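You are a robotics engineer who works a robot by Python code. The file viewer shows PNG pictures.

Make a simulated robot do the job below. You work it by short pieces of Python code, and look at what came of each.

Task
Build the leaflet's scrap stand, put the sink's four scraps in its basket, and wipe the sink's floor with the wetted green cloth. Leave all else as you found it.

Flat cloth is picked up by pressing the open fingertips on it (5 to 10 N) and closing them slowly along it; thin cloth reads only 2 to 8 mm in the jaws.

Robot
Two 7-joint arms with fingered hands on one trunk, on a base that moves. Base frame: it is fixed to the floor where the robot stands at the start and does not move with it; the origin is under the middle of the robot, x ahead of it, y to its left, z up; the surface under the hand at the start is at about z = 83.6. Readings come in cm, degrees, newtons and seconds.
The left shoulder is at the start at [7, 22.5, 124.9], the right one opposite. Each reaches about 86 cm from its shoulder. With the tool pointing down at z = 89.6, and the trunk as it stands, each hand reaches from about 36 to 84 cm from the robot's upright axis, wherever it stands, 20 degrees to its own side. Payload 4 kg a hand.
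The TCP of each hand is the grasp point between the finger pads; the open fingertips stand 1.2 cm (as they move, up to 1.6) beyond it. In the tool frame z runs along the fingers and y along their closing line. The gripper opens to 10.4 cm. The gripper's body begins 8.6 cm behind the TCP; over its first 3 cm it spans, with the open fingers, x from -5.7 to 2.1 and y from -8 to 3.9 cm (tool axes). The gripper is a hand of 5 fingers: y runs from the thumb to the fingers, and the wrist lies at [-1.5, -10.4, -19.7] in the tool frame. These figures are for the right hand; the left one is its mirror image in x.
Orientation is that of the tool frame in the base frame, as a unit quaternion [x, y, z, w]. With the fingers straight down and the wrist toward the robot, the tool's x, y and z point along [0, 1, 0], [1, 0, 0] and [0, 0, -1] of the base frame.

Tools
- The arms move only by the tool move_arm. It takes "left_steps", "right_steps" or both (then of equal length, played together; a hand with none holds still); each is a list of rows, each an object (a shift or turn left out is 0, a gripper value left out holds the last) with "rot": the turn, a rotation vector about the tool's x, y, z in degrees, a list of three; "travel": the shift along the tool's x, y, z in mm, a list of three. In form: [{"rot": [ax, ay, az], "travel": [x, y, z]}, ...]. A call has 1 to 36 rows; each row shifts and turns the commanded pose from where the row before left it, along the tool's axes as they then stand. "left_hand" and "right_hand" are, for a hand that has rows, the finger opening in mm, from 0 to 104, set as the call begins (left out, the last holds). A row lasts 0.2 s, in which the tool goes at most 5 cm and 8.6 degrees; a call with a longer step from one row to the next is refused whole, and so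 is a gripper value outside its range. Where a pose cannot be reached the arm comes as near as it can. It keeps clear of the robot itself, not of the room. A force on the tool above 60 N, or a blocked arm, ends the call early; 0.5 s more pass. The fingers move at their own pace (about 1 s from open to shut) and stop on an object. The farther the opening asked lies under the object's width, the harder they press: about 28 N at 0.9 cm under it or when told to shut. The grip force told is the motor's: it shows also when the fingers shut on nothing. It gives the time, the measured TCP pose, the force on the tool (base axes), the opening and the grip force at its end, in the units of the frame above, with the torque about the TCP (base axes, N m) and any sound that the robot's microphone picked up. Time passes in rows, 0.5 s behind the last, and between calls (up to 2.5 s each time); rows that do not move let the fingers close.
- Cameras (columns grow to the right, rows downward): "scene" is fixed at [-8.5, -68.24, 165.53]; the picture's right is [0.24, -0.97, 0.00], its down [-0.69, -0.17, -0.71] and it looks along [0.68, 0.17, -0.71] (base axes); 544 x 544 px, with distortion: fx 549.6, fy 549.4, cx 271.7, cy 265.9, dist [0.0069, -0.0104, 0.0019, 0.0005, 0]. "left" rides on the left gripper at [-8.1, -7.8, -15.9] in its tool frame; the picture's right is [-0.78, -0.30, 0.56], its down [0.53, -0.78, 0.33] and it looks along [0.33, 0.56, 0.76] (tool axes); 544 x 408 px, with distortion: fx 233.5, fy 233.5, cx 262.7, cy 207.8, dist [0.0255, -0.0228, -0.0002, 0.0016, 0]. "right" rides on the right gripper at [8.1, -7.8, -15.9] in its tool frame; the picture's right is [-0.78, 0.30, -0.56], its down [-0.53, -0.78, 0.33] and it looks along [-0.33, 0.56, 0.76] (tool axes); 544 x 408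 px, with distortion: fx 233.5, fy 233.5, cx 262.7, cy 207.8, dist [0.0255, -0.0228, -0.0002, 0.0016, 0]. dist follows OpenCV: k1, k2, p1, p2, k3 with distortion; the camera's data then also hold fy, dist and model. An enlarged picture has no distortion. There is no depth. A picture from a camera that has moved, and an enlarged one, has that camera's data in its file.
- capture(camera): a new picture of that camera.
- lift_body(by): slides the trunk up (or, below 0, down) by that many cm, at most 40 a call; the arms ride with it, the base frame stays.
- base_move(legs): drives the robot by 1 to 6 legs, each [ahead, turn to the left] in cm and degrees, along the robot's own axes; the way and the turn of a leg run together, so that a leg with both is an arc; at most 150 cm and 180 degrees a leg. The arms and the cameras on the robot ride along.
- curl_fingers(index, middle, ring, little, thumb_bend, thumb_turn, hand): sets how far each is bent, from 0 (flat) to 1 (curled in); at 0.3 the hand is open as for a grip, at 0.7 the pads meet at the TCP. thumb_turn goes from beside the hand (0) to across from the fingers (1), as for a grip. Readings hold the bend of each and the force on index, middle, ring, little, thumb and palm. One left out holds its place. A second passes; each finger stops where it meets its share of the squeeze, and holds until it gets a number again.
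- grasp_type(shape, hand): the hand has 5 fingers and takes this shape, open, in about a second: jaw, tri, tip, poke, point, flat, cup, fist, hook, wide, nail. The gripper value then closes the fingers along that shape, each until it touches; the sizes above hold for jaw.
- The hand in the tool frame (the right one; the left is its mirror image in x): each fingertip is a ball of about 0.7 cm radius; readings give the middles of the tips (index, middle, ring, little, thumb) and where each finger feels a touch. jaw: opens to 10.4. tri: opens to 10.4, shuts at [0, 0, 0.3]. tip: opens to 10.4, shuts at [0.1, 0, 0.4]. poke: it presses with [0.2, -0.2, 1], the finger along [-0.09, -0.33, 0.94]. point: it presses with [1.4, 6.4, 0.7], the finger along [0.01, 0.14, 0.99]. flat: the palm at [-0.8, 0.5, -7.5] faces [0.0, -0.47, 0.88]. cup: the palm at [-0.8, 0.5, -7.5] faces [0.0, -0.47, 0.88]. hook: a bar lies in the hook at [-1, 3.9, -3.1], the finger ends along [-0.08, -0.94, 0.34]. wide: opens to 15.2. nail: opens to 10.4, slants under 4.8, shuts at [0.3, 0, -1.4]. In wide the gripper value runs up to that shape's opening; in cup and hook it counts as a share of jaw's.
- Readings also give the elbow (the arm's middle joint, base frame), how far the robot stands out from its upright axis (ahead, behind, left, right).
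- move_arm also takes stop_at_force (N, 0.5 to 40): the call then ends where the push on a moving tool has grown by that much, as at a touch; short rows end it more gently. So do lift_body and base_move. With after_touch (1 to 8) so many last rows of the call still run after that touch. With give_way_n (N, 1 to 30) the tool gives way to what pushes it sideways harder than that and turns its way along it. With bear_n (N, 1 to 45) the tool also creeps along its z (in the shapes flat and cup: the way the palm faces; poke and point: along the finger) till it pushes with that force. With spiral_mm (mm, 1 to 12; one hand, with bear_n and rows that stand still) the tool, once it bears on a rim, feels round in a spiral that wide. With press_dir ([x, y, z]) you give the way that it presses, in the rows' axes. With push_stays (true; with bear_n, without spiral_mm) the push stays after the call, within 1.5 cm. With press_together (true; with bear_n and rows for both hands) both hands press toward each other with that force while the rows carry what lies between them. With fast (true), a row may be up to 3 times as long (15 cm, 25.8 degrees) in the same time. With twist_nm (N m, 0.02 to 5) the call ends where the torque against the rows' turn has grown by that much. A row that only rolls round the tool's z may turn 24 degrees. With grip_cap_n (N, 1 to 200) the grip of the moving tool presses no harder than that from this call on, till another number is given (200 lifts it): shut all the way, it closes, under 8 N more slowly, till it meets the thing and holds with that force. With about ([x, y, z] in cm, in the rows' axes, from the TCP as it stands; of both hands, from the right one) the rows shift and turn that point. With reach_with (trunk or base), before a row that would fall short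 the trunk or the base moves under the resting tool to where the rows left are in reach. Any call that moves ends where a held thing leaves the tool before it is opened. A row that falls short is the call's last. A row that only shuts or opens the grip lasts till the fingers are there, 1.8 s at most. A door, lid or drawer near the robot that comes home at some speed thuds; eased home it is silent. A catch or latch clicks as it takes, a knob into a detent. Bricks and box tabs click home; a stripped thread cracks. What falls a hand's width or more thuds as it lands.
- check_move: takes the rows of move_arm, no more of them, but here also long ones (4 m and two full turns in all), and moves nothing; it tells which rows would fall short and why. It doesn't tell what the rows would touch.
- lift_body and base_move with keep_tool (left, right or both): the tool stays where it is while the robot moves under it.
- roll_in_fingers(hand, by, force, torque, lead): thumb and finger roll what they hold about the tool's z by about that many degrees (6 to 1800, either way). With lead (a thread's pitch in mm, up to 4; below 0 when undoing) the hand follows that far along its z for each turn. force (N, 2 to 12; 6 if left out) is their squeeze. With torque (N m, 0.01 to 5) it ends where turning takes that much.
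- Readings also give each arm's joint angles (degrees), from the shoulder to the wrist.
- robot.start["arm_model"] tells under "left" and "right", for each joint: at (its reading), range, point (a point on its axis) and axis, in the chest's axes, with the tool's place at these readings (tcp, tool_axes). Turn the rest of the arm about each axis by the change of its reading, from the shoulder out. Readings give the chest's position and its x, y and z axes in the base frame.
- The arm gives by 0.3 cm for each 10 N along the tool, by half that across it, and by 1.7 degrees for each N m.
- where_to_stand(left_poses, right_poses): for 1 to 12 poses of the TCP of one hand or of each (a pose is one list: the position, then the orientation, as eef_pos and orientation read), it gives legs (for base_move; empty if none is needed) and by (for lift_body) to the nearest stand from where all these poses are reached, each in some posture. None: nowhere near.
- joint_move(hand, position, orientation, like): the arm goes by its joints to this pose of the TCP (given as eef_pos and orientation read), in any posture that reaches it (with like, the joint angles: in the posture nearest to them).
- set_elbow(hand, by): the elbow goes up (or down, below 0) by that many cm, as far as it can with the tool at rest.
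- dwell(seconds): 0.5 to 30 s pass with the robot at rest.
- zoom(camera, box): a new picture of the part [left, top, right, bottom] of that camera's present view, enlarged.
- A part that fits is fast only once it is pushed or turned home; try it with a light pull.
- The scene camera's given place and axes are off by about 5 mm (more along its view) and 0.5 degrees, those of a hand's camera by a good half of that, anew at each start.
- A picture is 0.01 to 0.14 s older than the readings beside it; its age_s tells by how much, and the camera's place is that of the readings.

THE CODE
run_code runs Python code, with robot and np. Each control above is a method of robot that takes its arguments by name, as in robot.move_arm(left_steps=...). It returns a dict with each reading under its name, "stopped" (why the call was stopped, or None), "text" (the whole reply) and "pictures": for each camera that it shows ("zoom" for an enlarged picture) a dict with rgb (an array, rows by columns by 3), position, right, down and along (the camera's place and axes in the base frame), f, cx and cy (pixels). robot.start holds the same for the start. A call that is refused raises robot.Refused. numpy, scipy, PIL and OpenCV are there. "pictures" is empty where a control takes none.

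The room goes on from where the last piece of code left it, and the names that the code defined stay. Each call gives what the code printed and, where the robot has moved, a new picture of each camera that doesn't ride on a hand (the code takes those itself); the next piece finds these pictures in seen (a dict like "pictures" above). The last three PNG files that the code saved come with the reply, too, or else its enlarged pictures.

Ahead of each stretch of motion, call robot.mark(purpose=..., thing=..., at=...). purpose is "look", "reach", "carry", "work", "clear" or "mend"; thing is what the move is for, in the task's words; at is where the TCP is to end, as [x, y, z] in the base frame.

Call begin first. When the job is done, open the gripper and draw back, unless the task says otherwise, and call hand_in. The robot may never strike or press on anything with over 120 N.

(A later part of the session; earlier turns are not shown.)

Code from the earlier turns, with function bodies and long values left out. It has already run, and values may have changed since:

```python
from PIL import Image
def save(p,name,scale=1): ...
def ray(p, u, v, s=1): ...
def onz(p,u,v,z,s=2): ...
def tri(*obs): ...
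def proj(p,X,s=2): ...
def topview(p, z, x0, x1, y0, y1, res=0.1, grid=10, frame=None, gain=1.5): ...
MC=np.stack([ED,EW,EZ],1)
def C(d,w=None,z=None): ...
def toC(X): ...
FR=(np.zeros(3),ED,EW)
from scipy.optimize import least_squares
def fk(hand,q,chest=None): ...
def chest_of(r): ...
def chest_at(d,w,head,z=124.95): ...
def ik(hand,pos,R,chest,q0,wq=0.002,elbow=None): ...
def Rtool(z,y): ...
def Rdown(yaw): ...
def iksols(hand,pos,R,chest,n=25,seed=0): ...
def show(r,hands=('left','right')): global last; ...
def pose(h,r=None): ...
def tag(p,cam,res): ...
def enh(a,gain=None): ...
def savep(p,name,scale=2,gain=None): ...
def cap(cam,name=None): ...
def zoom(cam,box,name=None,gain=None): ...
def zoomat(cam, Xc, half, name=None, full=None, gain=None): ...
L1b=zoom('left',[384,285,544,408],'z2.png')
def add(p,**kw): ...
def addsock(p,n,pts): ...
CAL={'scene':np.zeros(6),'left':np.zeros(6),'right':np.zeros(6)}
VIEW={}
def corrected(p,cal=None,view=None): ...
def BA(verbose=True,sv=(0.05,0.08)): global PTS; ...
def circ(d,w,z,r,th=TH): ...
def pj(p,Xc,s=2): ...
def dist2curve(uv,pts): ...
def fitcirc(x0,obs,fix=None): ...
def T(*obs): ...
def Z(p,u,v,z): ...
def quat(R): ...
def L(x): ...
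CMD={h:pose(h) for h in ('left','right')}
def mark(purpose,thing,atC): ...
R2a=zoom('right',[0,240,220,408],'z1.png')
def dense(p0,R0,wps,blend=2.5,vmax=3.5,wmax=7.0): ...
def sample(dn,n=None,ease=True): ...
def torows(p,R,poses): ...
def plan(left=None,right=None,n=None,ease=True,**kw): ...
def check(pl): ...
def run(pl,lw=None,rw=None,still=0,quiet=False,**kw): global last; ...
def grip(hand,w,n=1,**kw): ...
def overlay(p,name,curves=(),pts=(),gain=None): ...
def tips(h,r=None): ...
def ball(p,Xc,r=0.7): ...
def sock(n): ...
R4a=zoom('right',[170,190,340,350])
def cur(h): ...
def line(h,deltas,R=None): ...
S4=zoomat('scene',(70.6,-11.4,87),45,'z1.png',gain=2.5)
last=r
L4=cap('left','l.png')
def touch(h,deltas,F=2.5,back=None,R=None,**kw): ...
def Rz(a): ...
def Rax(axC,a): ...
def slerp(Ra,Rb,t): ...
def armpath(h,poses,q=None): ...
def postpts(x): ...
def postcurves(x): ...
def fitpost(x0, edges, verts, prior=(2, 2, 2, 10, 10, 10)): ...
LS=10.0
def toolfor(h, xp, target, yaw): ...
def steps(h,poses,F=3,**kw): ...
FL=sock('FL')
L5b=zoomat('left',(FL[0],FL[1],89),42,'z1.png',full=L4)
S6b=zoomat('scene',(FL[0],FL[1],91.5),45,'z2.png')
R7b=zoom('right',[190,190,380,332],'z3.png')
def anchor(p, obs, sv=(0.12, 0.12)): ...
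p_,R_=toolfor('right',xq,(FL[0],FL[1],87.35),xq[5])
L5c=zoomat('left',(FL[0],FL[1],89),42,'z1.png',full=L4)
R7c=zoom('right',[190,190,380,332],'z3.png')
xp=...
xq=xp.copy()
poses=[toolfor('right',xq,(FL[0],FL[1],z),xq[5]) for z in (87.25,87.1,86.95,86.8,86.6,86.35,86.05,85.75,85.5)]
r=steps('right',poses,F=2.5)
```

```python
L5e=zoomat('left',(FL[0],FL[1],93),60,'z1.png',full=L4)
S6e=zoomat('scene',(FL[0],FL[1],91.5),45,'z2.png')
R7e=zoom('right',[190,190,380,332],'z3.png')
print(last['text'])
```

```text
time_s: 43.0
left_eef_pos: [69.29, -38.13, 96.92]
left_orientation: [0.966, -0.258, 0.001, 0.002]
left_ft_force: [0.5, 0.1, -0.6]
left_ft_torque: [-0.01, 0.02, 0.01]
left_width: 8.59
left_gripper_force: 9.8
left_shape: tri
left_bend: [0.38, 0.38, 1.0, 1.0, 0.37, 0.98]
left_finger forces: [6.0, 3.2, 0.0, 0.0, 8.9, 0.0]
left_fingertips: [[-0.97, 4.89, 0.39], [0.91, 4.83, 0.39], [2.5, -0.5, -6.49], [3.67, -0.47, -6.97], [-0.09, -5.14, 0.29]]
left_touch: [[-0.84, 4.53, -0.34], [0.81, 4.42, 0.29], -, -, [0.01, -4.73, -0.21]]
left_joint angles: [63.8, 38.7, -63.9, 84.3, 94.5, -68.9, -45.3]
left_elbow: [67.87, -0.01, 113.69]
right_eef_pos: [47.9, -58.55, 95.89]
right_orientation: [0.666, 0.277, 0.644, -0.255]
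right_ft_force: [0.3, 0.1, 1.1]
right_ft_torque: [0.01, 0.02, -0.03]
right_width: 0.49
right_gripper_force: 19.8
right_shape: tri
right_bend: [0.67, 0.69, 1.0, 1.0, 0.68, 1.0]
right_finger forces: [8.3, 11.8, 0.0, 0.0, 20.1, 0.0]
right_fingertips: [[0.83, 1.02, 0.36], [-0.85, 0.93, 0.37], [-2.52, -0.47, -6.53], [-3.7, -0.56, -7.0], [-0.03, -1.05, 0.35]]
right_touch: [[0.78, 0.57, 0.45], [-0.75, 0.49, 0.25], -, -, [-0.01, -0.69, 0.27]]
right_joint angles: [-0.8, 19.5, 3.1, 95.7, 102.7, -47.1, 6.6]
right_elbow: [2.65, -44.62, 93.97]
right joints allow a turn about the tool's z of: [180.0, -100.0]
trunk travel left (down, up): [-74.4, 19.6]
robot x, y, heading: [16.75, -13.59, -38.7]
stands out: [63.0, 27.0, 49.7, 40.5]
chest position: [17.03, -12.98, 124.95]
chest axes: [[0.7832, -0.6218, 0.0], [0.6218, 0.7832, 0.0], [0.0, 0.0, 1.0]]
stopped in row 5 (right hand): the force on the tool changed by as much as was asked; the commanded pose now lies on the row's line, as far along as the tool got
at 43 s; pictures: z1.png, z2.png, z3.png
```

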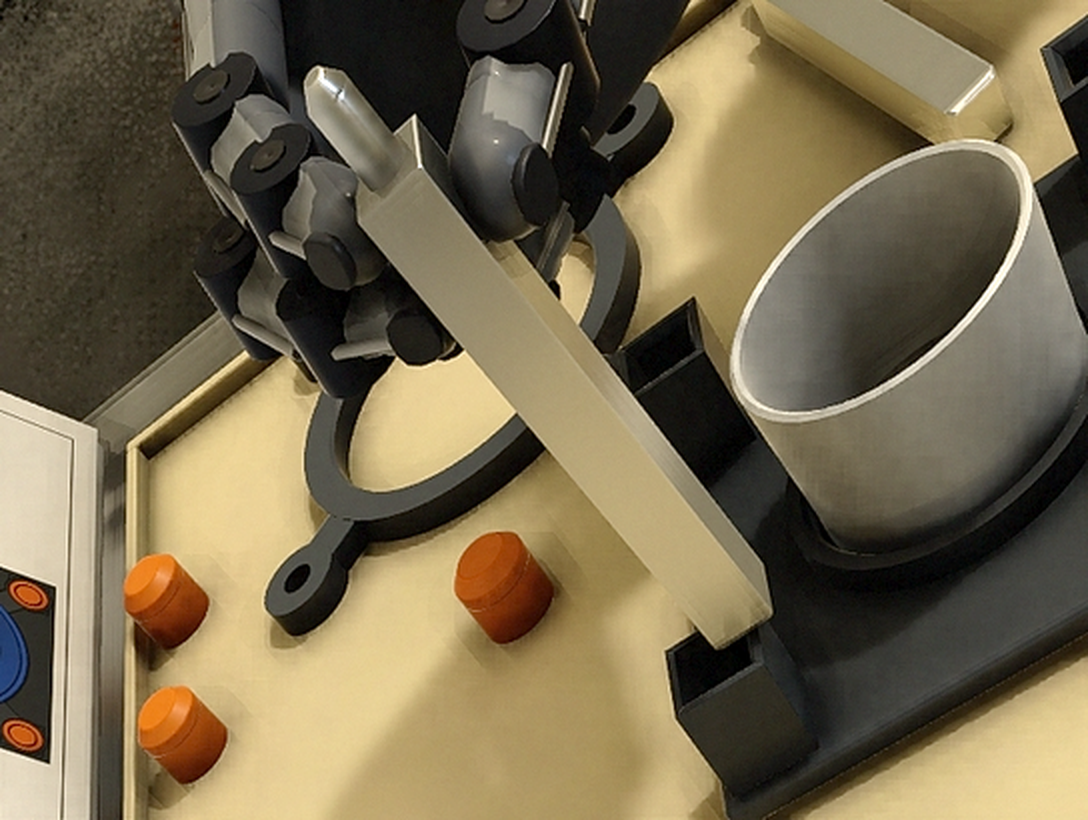

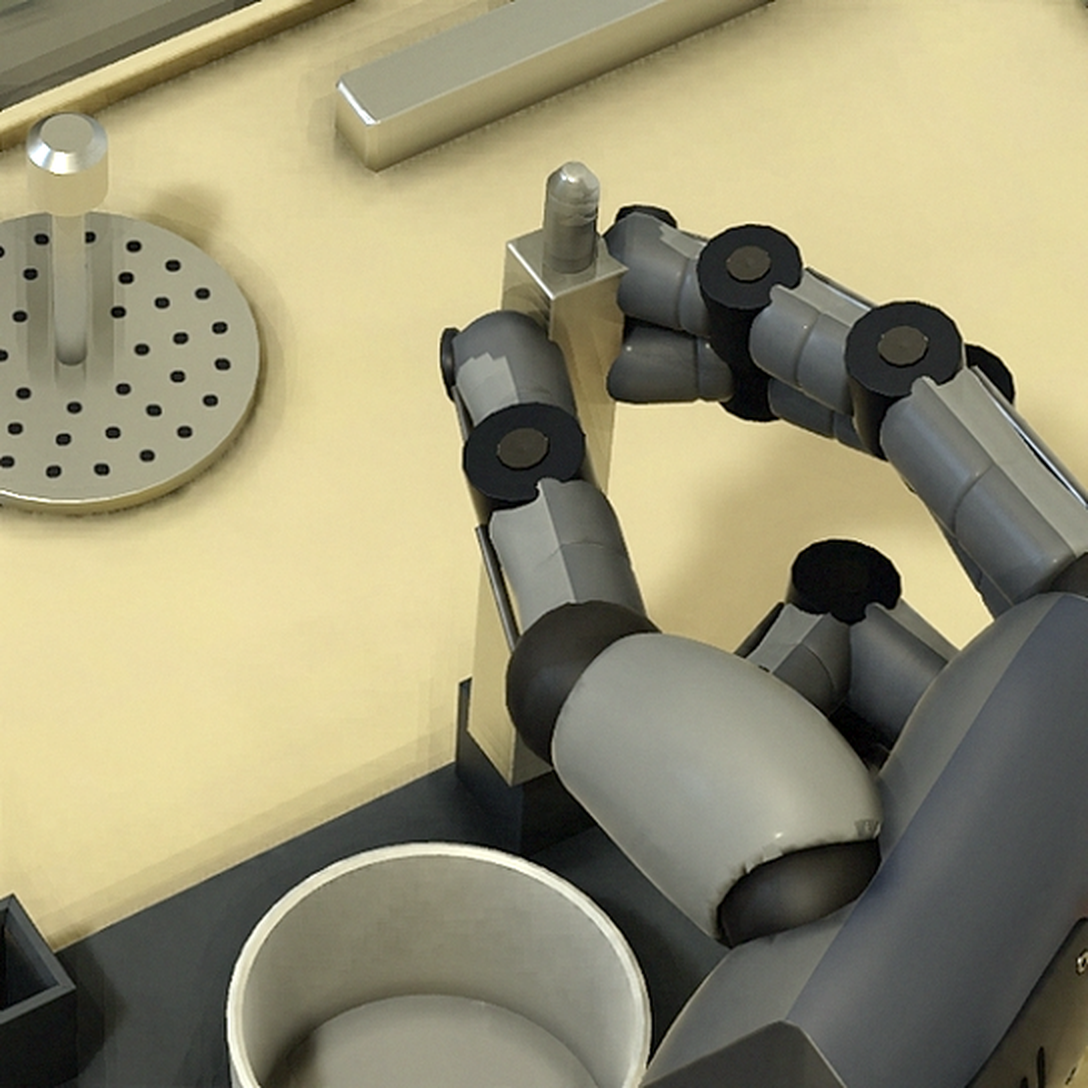

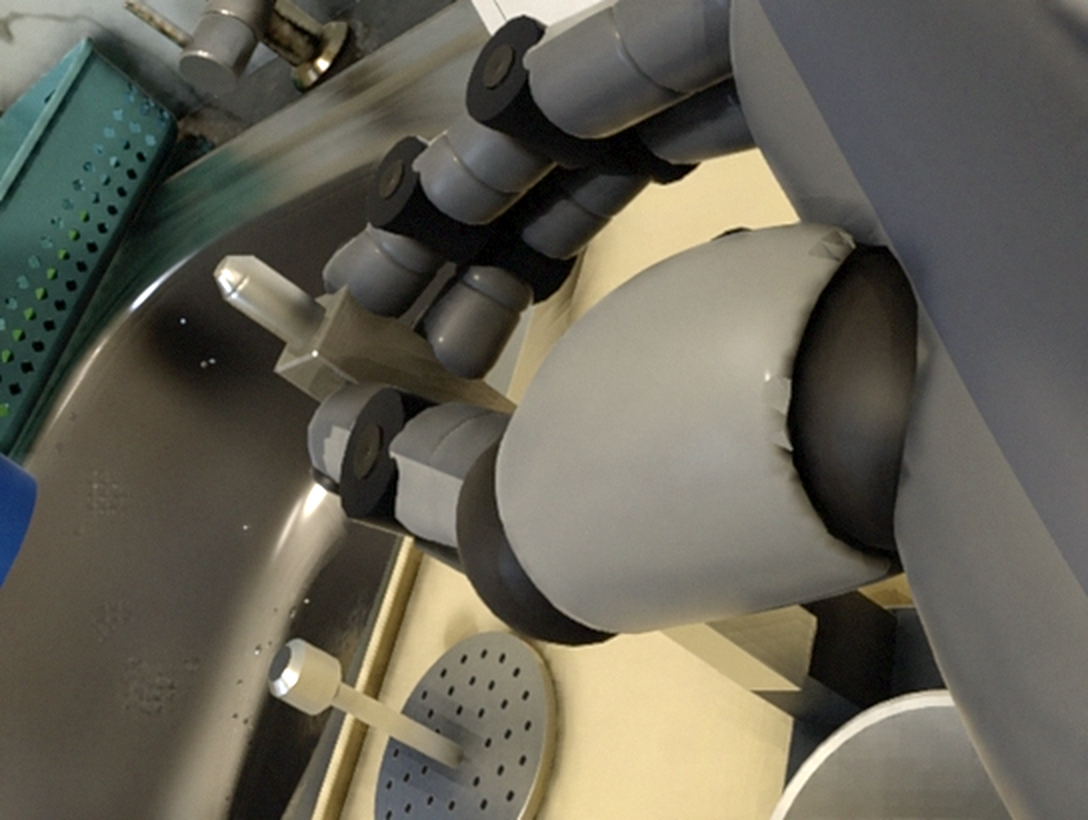

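```python
anchor(L5e,[('sFL1',(764,660)),('sFL2',(677,715)),('sFL3',(667,651)),('sFR1',(704,347)),('sFR4',(694,297)),('h2',(297,577))])
xp=fitpost([74.8,-7.5,87.1,-3,3,0],
 [(L5e,(1,1),[(365,232),(540,440),(705,638)]),(L5e,(-1,1),[(440,187),(600,392),(770,612)]),(L5e,(-1,-1),[(520,250),(650,418),(764,565)]),
  (S6e,(-1,1),[(468,735),(475,580)]),(S6e,(1,-1),[(612,440)])],
 [(S6e,(-.6,.6,LS),(506,242)),(S6e,(-.6,-.6,LS),(552,297)),(S6e,(.6,-.6,LS),(627,269)),(L5e,(-.6,.6,LS),(420,164)),(L5e,(-.6,-.6,LS),(416,114))])
# rectified views of socket tops
def rect(p,c,half=1.2,res=0.005,z=None,gain=4):
    return topview(corrected(p),c[2] if z is None else z,c[0]-half,c[0]+half,c[1]-half,c[1]+half,res,0.2,FR,gain)
a=rect(R4a,sock('NL')); b=rect(R2a,sock('NR')); c=rect(L1b,sock('FL')); d=rect(S4,sock('NR'))
Image.fromarray(np.vstack([np.hstack([a[:480,:480],b[:480,:480]]),np.hstack([c[:480,:480],d[:480,:480]])])).save('z1.png')
```

```text
anchor left43.0 [-0.01  0.    0.01  0.   -0.   -0.05] [-0.  1.  0.  1. -1. -2.  1.  2.  0. -2.  0.  0.]
post [74.68 -7.45 87.11 -3.19  3.44 -1.34] sd [0.02 0.03 0.02 0.23 0.12 0.89] res [-0.  0. -0.  2.  1. -2.  1.  1.  1.  2. -3.  2. -2.  1. -2.  2. -1.  1. -1. -0. -3. -1.]
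at 43 s; pictures: z1.png
```

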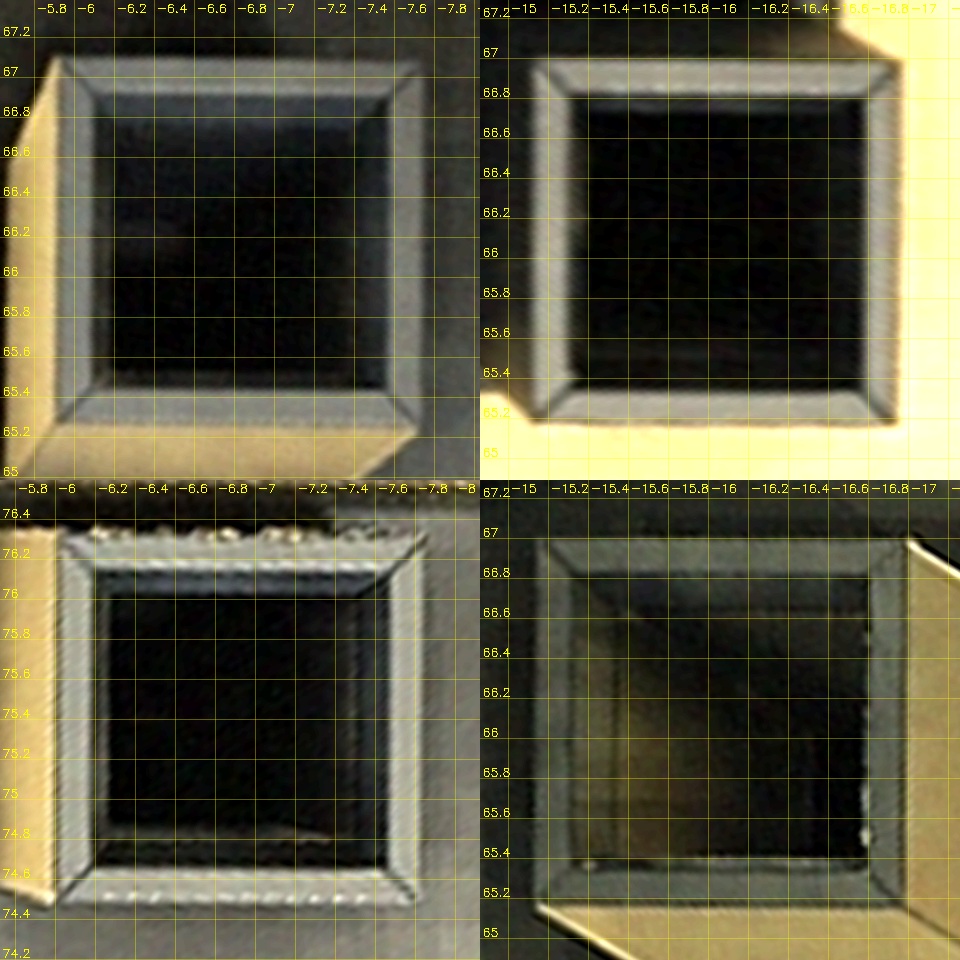

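```python
mark('mend','post',(FL[0],FL[1]-0.65,96.1))
poses=[(CMD['right'][0]+C(0,0,0.5),CMD['right'][1]),toolfor('right',xp,(FL[0],FL[1],87.65),-0.5),toolfor('right',xp,(FL[0],FL[1],87.4),-0.5)]
r=steps('right',poses,F=5); print(r['right_fingertips'])
L5f=zoomat('left',(FL[0],FL[1],93),60,'z1.png',full=L4)
S6f=zoomat('scene',(FL[0],FL[1],91.5),45,'z2.png')
R7f=zoom('right',[190,190,380,332],'z3.png')
```

```text
t 44.1 stopped None base [16.75, -13.59, -38.7] chest [17.01, -13.0, 124.95]
right C [75.45 -7.67 96.12] y [ 1.   -0.    0.08] z [-0.    1.    0.02] F [ 0.21 -0.49 -0.7 ] T [-0.01  0.01  0.01] w 0.49 g 19.7 ff [8.1, 12.0, 0.0, 0.0, 20.2, 0.0]
   q [0.4, 16.6, 5.1, 92.2, 107.8, -50.7, -0.6] elbow [ 33.94 -27.96  93.28]
   >> left_touch: [[-0.75, 4.44, -0.23], [0.81, 4.38, 0.29], -, -, [0.06, -4.71, -0.38]]
   >> right_touch: [[0.81, 0.5, 0.35], [-0.82, 0.58, 0.34], -, -, [0.01, -0.73, 0.4]]
   >> right joints allow a turn about the tool's z of: [180.0, -100.0]
   cmd [75.4  -7.68 96.3 ]
[[0.83, 1.02, 0.36], [-0.85, 0.93, 0.37], [-2.52, -0.47, -6.53], [-3.7, -0.56, -7.0], [-0.03, -1.05, 0.35]]
at 44 s; pictures: scene, z1.png, z2.png, z3.png
```

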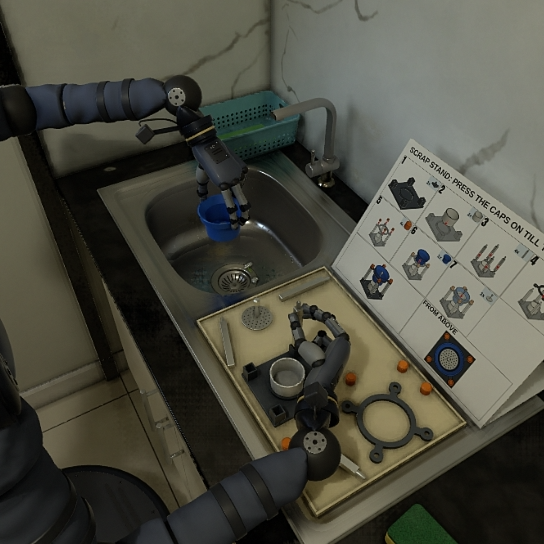

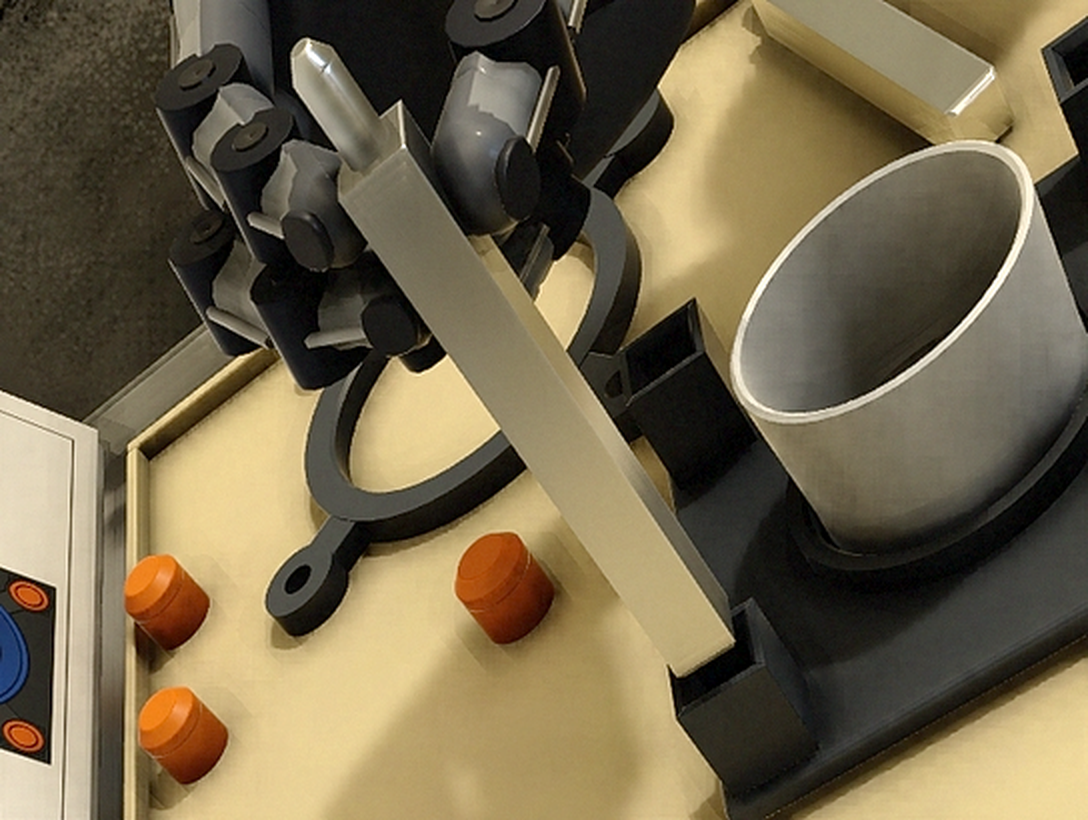

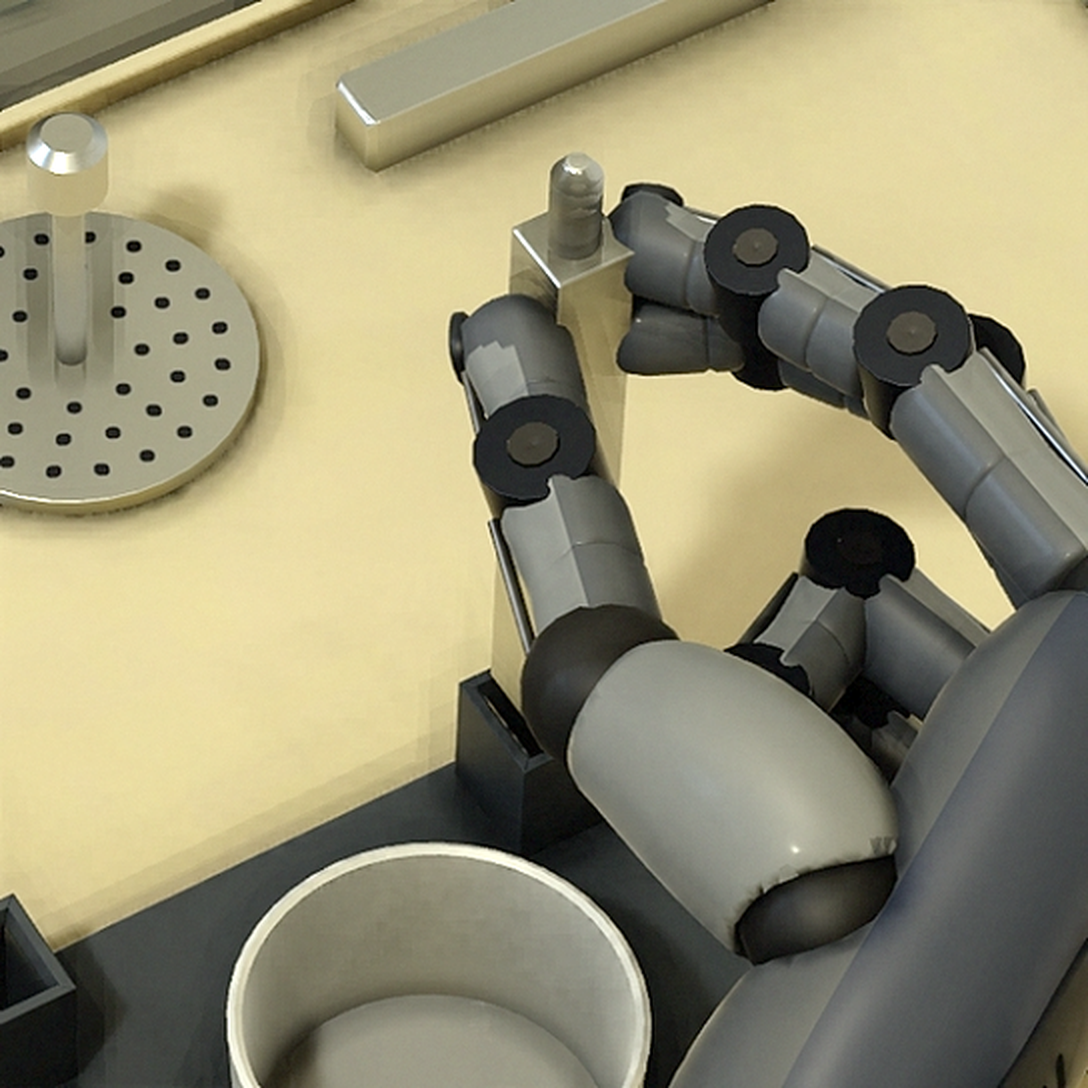

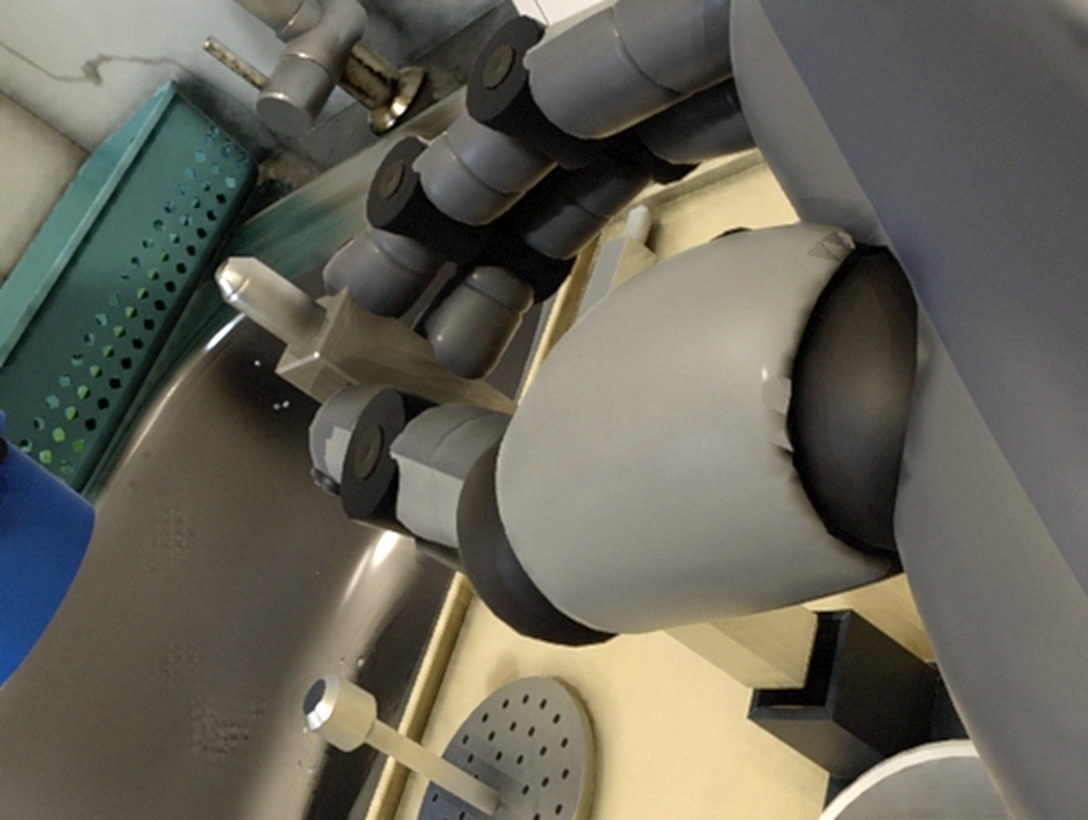

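```python
anchor(L5f,[('sFL1',(764,661)),('sFL2',(677,716)),('sFL4',(751,598)),('sFR1',(704,348)),('sFR4',(694,298)),('h2',(297,578))])
anchor(R7f,[('sFL1',(748,718)),('sFL4',(835,718)),('sFL3',(850,610)),('knob',(316,697))])
xp=fitpost([75.5,-6.85,87.3,0,0,0],
 [(L5f,(1,1),[(342,205),(500,428),(670,668)]),(L5f,(-1,1),[(420,172),(570,395),(733,640)]),(L5f,(-1,-1),[(505,255),(650,475),(727,592)]),
  (S6f,(-1,1),[(491,672),(495,580)]),(S6f,(1,-1),[(621,440)]),(R7f,(-1,1),[(666,631),(750,688)])],
 [(S6f,(-.6,.6,LS),(513,228)),(S6f,(-.6,-.6,LS),(559,286)),(S6f,(.6,-.6,LS),(633,254)),(L5f,(-.6,.6,LS),(405,147)),(L5f,(-.6,-.6,LS),(401,100))])
def sq(c,h,yaw=-0.5):
    a=np.radians(yaw); Rm=np.array([[np.cos(a),-np.sin(a),0],[np.sin(a),np.cos(a),0],[0,0,1]]); return c+np.array([[h,h,0],[h,-h,0],[-h,-h,0],[-h,h,0],[h,h,0]])@Rm.T
a=zoomat('left',FL,22,full=L4); overlay(a,'z1.png',postcurves(xp)+[sq(FL,.9),sq(FL,.735)],gain=3)
b=zoomat('right',FL,30); overlay(b,'z2.png',postcurves(xp)+[sq(FL,.9),sq(FL,.735)],gain=3)
c=zoomat('scene',FL,20); overlay(c,'z3.png',postcurves(xp)+[sq(FL,.9),sq(FL,.735)],gain=3)
```

```text
anchor left44.1 [-0.01  0.02  0.    0.    0.01 -0.05] [-0.  1.  0.  1. -0. -2.  1.  2.  0. -2.  0. -0.]
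anchor right44.1 [ 0.04 -0.11  0.02  0.   -0.   -0.04] [-0. -1. -2.  1.  3. -1.  0. -1.]
post [75.37 -7.   87.4  -0.24 -0.17 -1.82] sd [0.01 0.03 0.02 0.23 0.11 0.87] res [ 2.  0. -1.  0.  0. -1.  2.  1.  1. -0. -0. -0.  1.  0. -2.  1. -3.  2. -0.  1. -2. -0. -1. -1.]
at 44 s; pictures: z1.png, z2.png, z3.png
```

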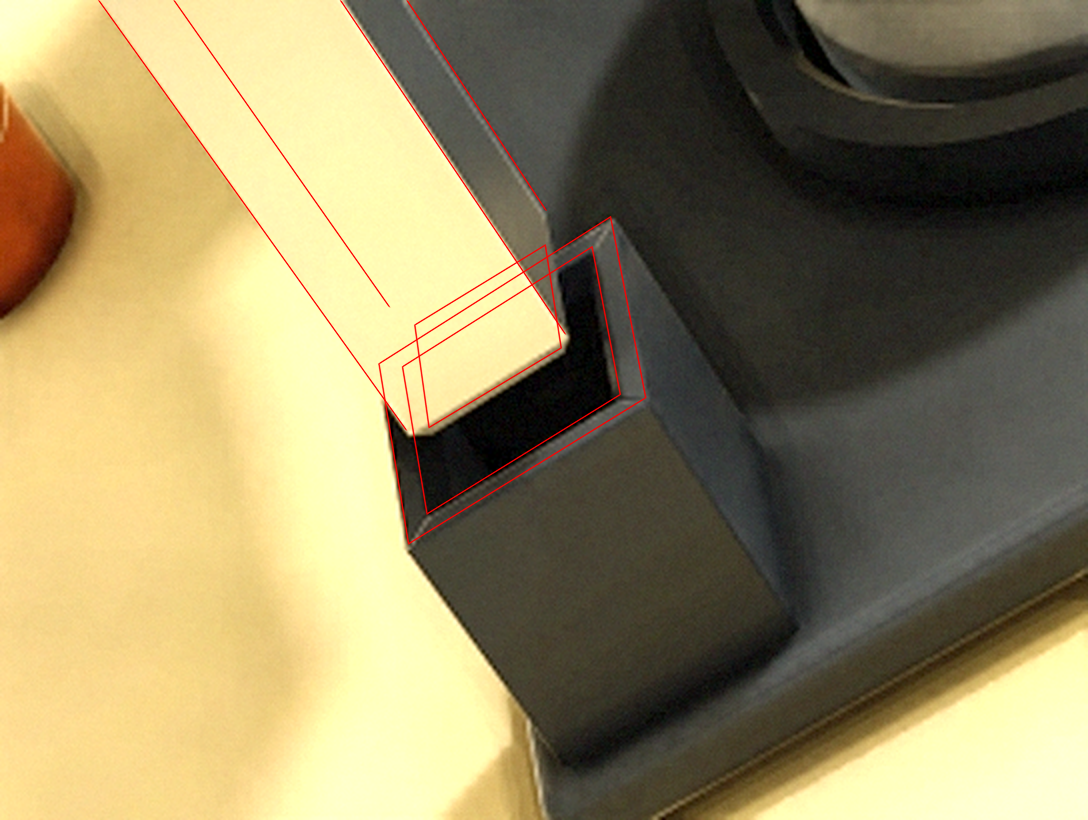

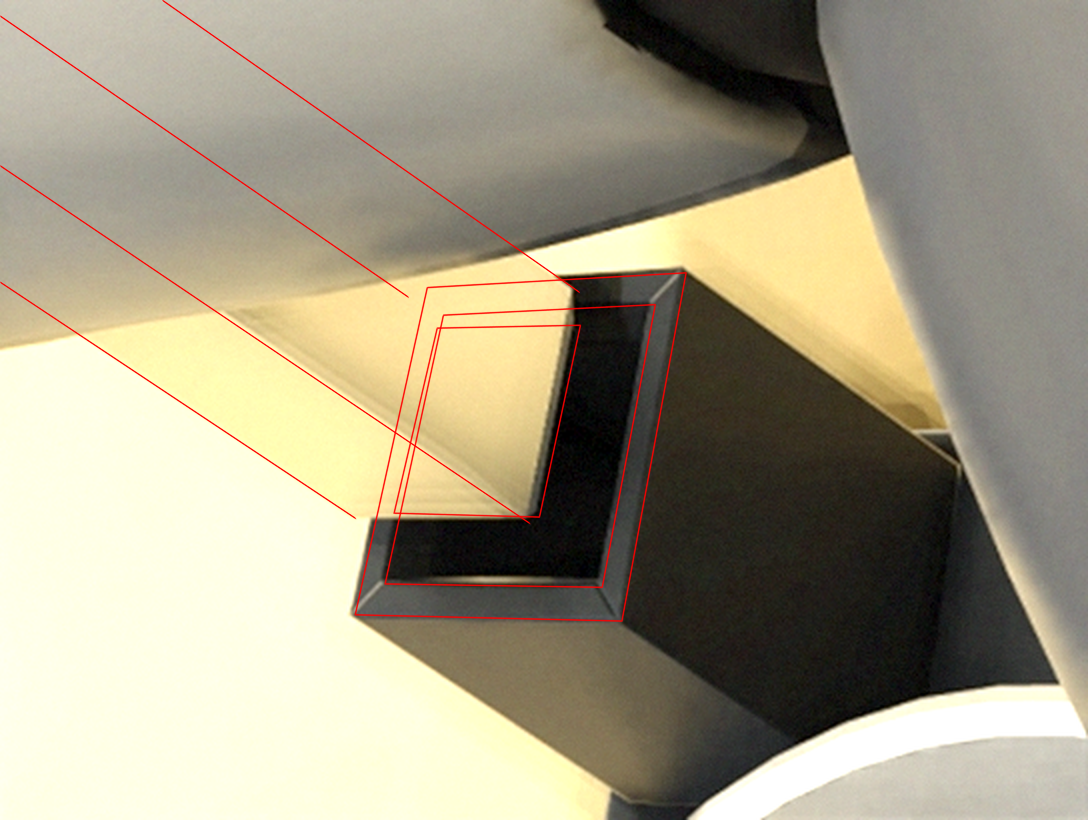

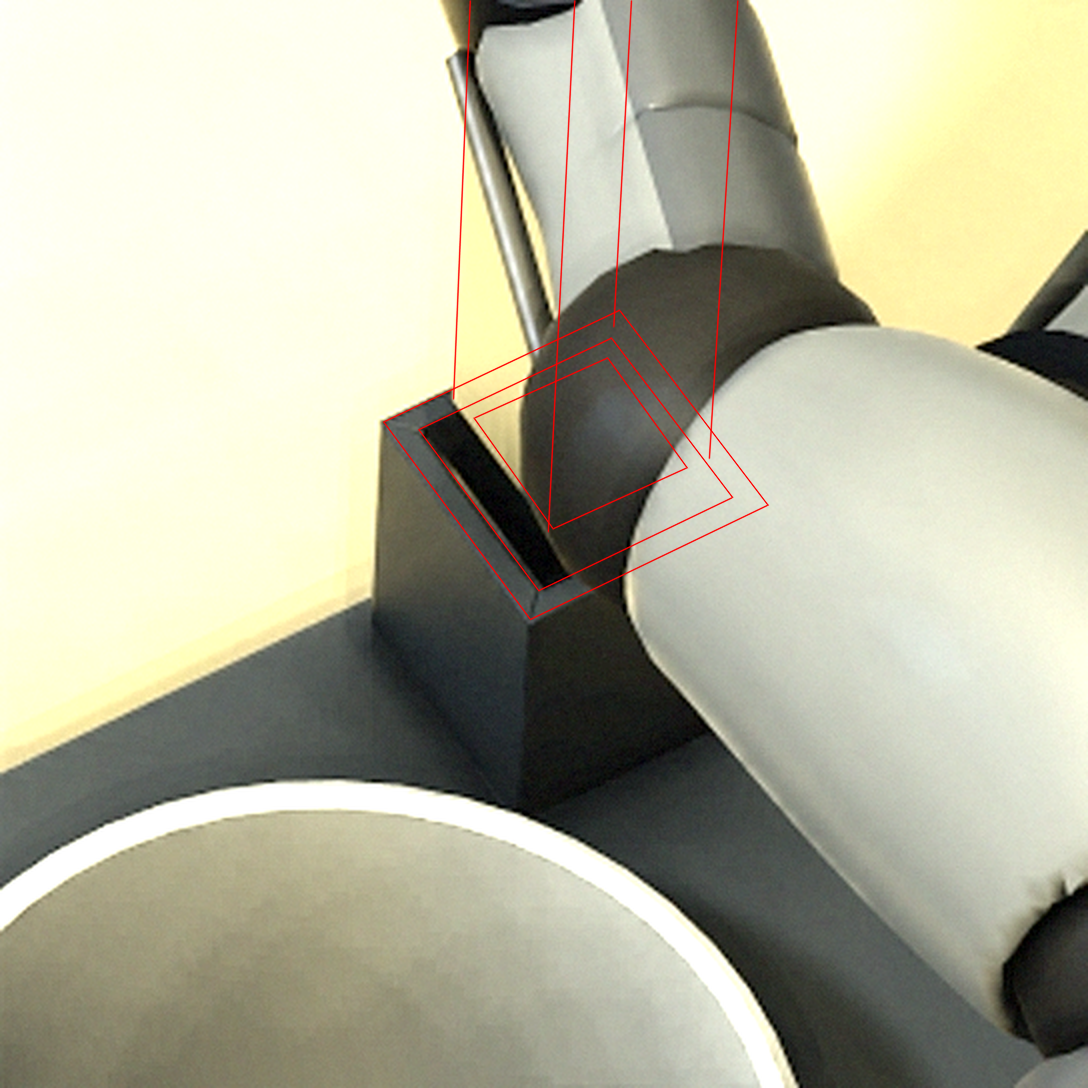

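```python
mark('carry','post',(FL[0],FL[1]-0.75,94.4))
r=run(line('right',[(0.01,0.03,-0.15),(0.01,0.01,-0.12),(0,0,-0.08),(0,0,-0.06)]),still=2); print(r['right_fingertips'])
a=zoomat('left',FL,22,full=L4); VIEW[a['view']]=VIEW['left44.1']; overlay(a,'z1.png',[sq(FL,.9),sq(FL,.735)],gain=3)
b=zoomat('right',FL,30); overlay(b,'z2.png',[],gain=3)
```

```text
t 45.3 stopped None base [16.75, -13.59, -38.7] chest [17.04, -12.99, 124.95]
right C [75.5  -7.59 95.88] y [ 1.   -0.    0.08] z [-0.    1.    0.02] F [ 0.35 -0.21  0.  ] T [ 0.03  0.04 -0.01] w 0.47 g 20.1 ff [7.1, 13.2, 0.0, 0.1, 20.2, 0.1]
   q [0.5, 16.3, 5.1, 91.5, 108.0, -51.0, -1.3] elbow [ 34.33 -27.7   93.39]
   >> left_touch: [[-0.76, 4.47, -0.28], [0.83, 4.41, 0.2], -, -, [0.0, -4.69, -0.33]]
   >> right_touch: [[0.83, 0.52, 0.4], [-0.59, 0.59, 0.32], -, -, [-0.11, -0.66, 0.37]]
   >> right joints allow a turn about the tool's z of: [180.0, -90.0]
   err [ 0.08  0.04 -0.01] [ 0.03 -0.12 -0.33] rows 4
[[0.81, 0.9, 0.45], [-0.58, 1.05, 0.36], [-2.52, -0.47, -6.53], [-3.7, -0.56, -7.0], [-0.08, -1.12, 0.26]]
at 45 s; pictures: scene, z1.png, z2.png
```

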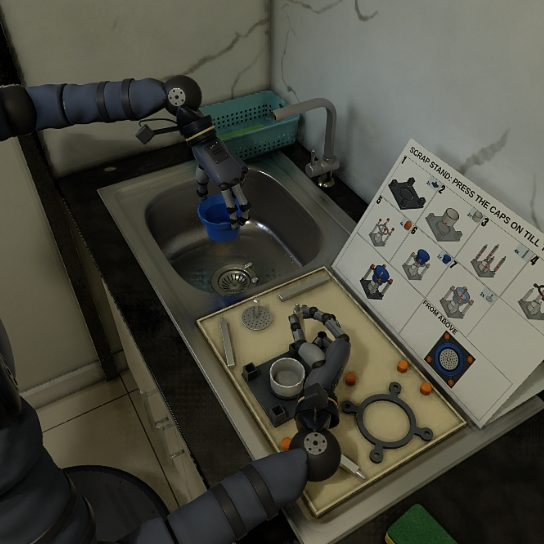

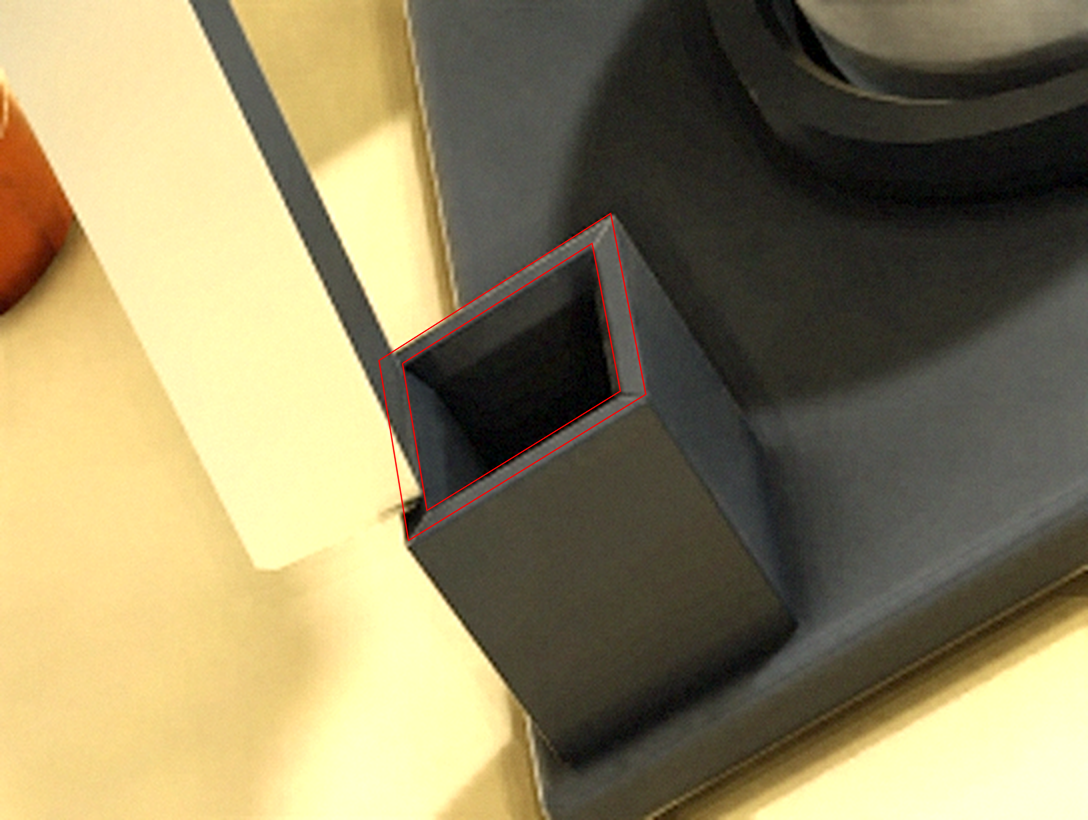

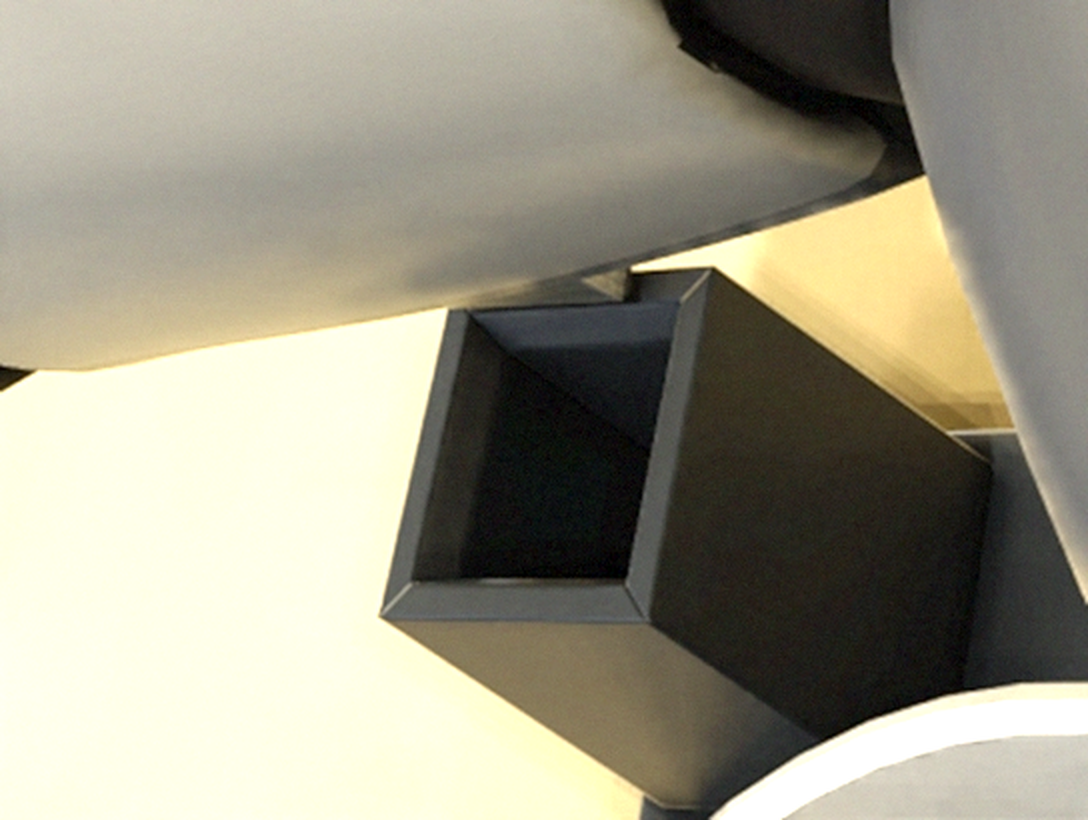

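```python
L5g=zoomat('left',(FL[0],FL[1],93),60,'z1.png',full=L4)
S6g=zoomat('scene',(FL[0],FL[1],91.5),45,'z2.png')
R7g=zoom('right',[190,190,380,332],'z3.png')
```

```text
at 45 s; pictures: z1.png, z2.png, z3.png
```

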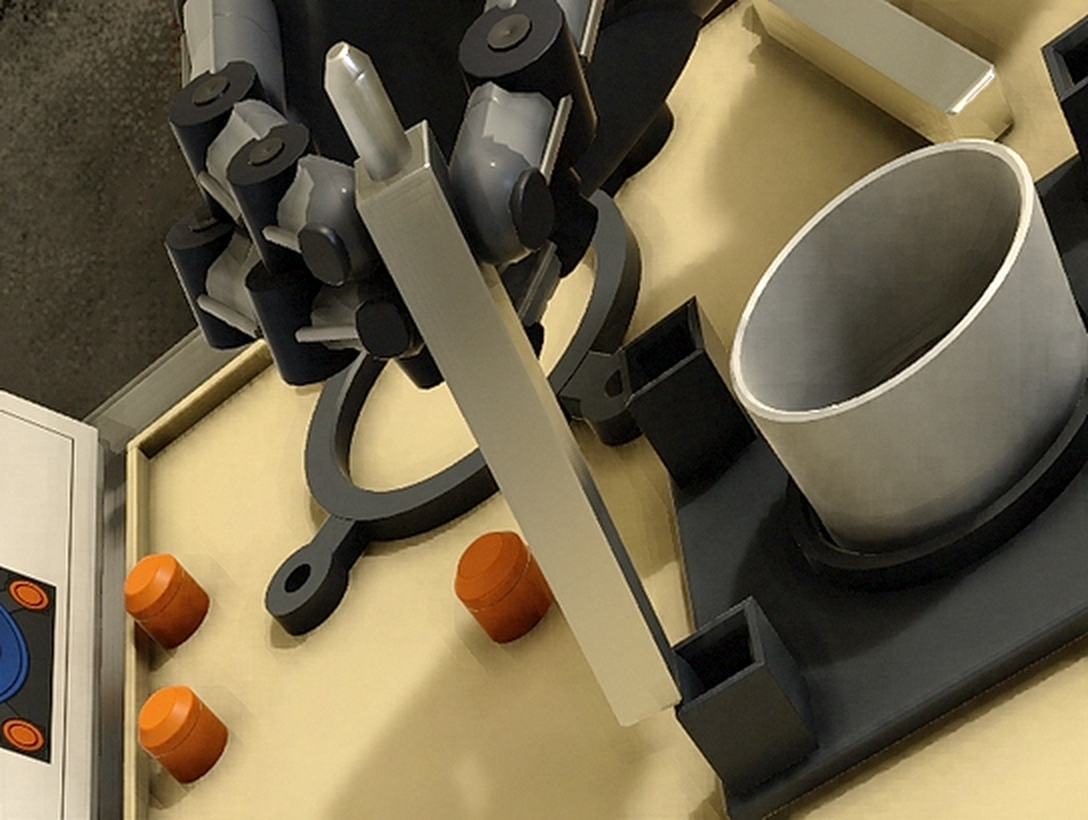

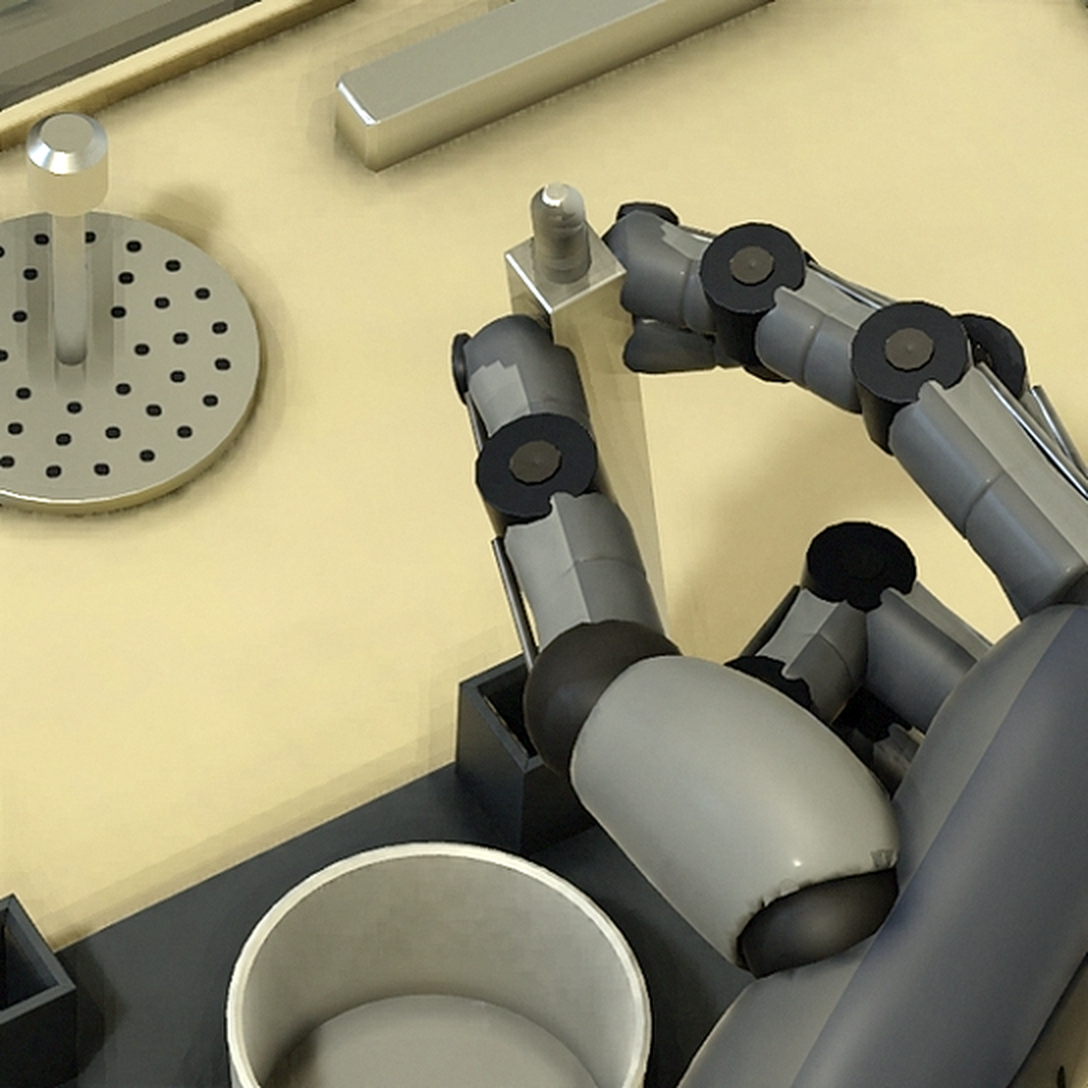

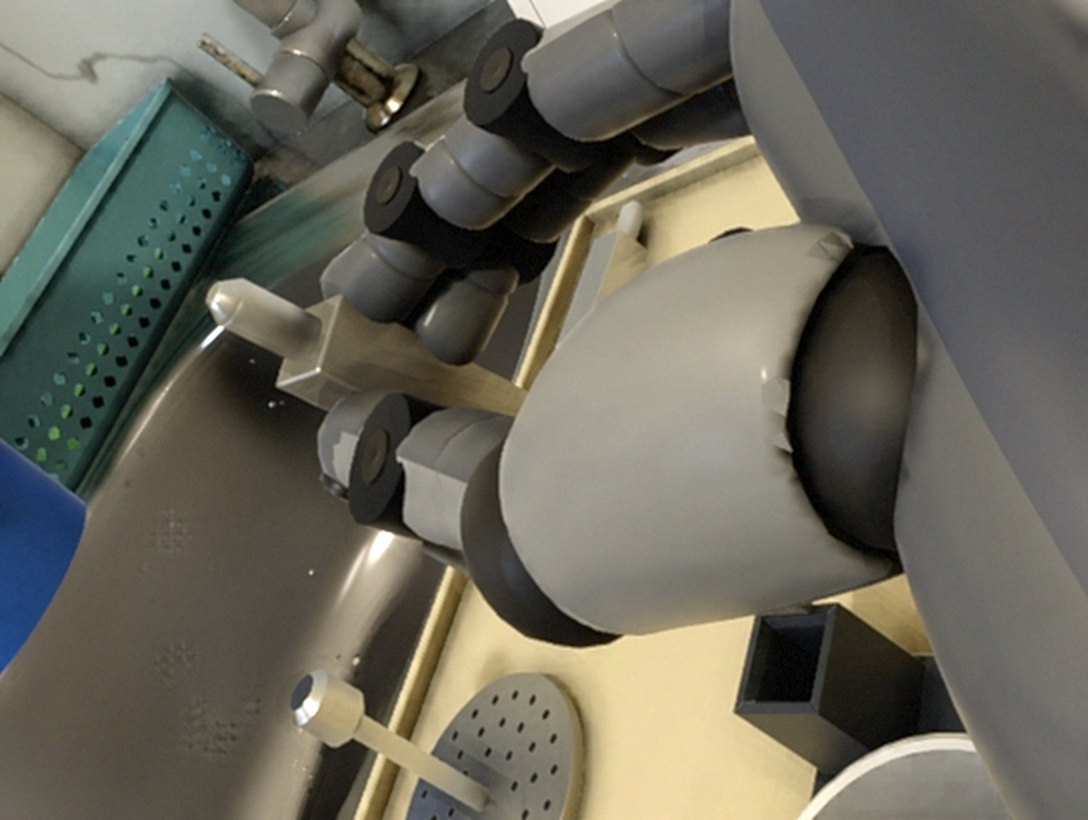

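```python
anchor(L5g,[('sFL1',(764,659)),('sFL2',(677,714)),('sFL4',(751,596)),('sFR1',(704,346)),('sFR4',(694,296)),('h2',(297,576))])
xp=fitpost([76.7,-6.9,87.2,0,-9,0],
 [(L5g,(1,1),[(358,205),(490,470),(614,716)]),(L5g,(-1,1),[(440,188),(560,447),(679,700)]),(L5g,(-1,-1),[(580,455),(678,660)]),
  (S6g,(1,-1),[(650,470),(666,620)])],
 [(S6g,(-.6,.6,LS),(506,255)),(S6g,(-.6,-.6,LS),(550,314)),(S6g,(.6,-.6,LS),(626,272)),(L5g,(-.6,.6,LS),(430,165)),(L5g,(-.6,-.6,LS),(426,120))])
print(postpts(xp)([[.6,.6,0],[.6,-.6,0],[-.6,-.6,0],[-.6,.6,0]]))
```

```text
anchor left45.3 [-0.01  0.03  0.    0.01  0.   -0.04] [-0.  1. -0.  1. -0. -2.  1.  2.  0. -2. -0.  0.]
post [76.73 -6.72 87.14  1.51 -8.65 -0.49] sd [0.02 0.05 0.02 0.33 0.13 0.92] res [ 3.  1. -0.  1. -1. -2. -0.  2.  1. -1. -3.  1. -1.  2. -1.  2. -2. -1. -1. -0.]
[[77.33 -6.12 87.25]
 [77.32 -7.32 87.22]
 [76.13 -7.31 87.04]
 [76.14 -6.11 87.07]]
at 45 s; pictures: none, as the robot has not moved
```

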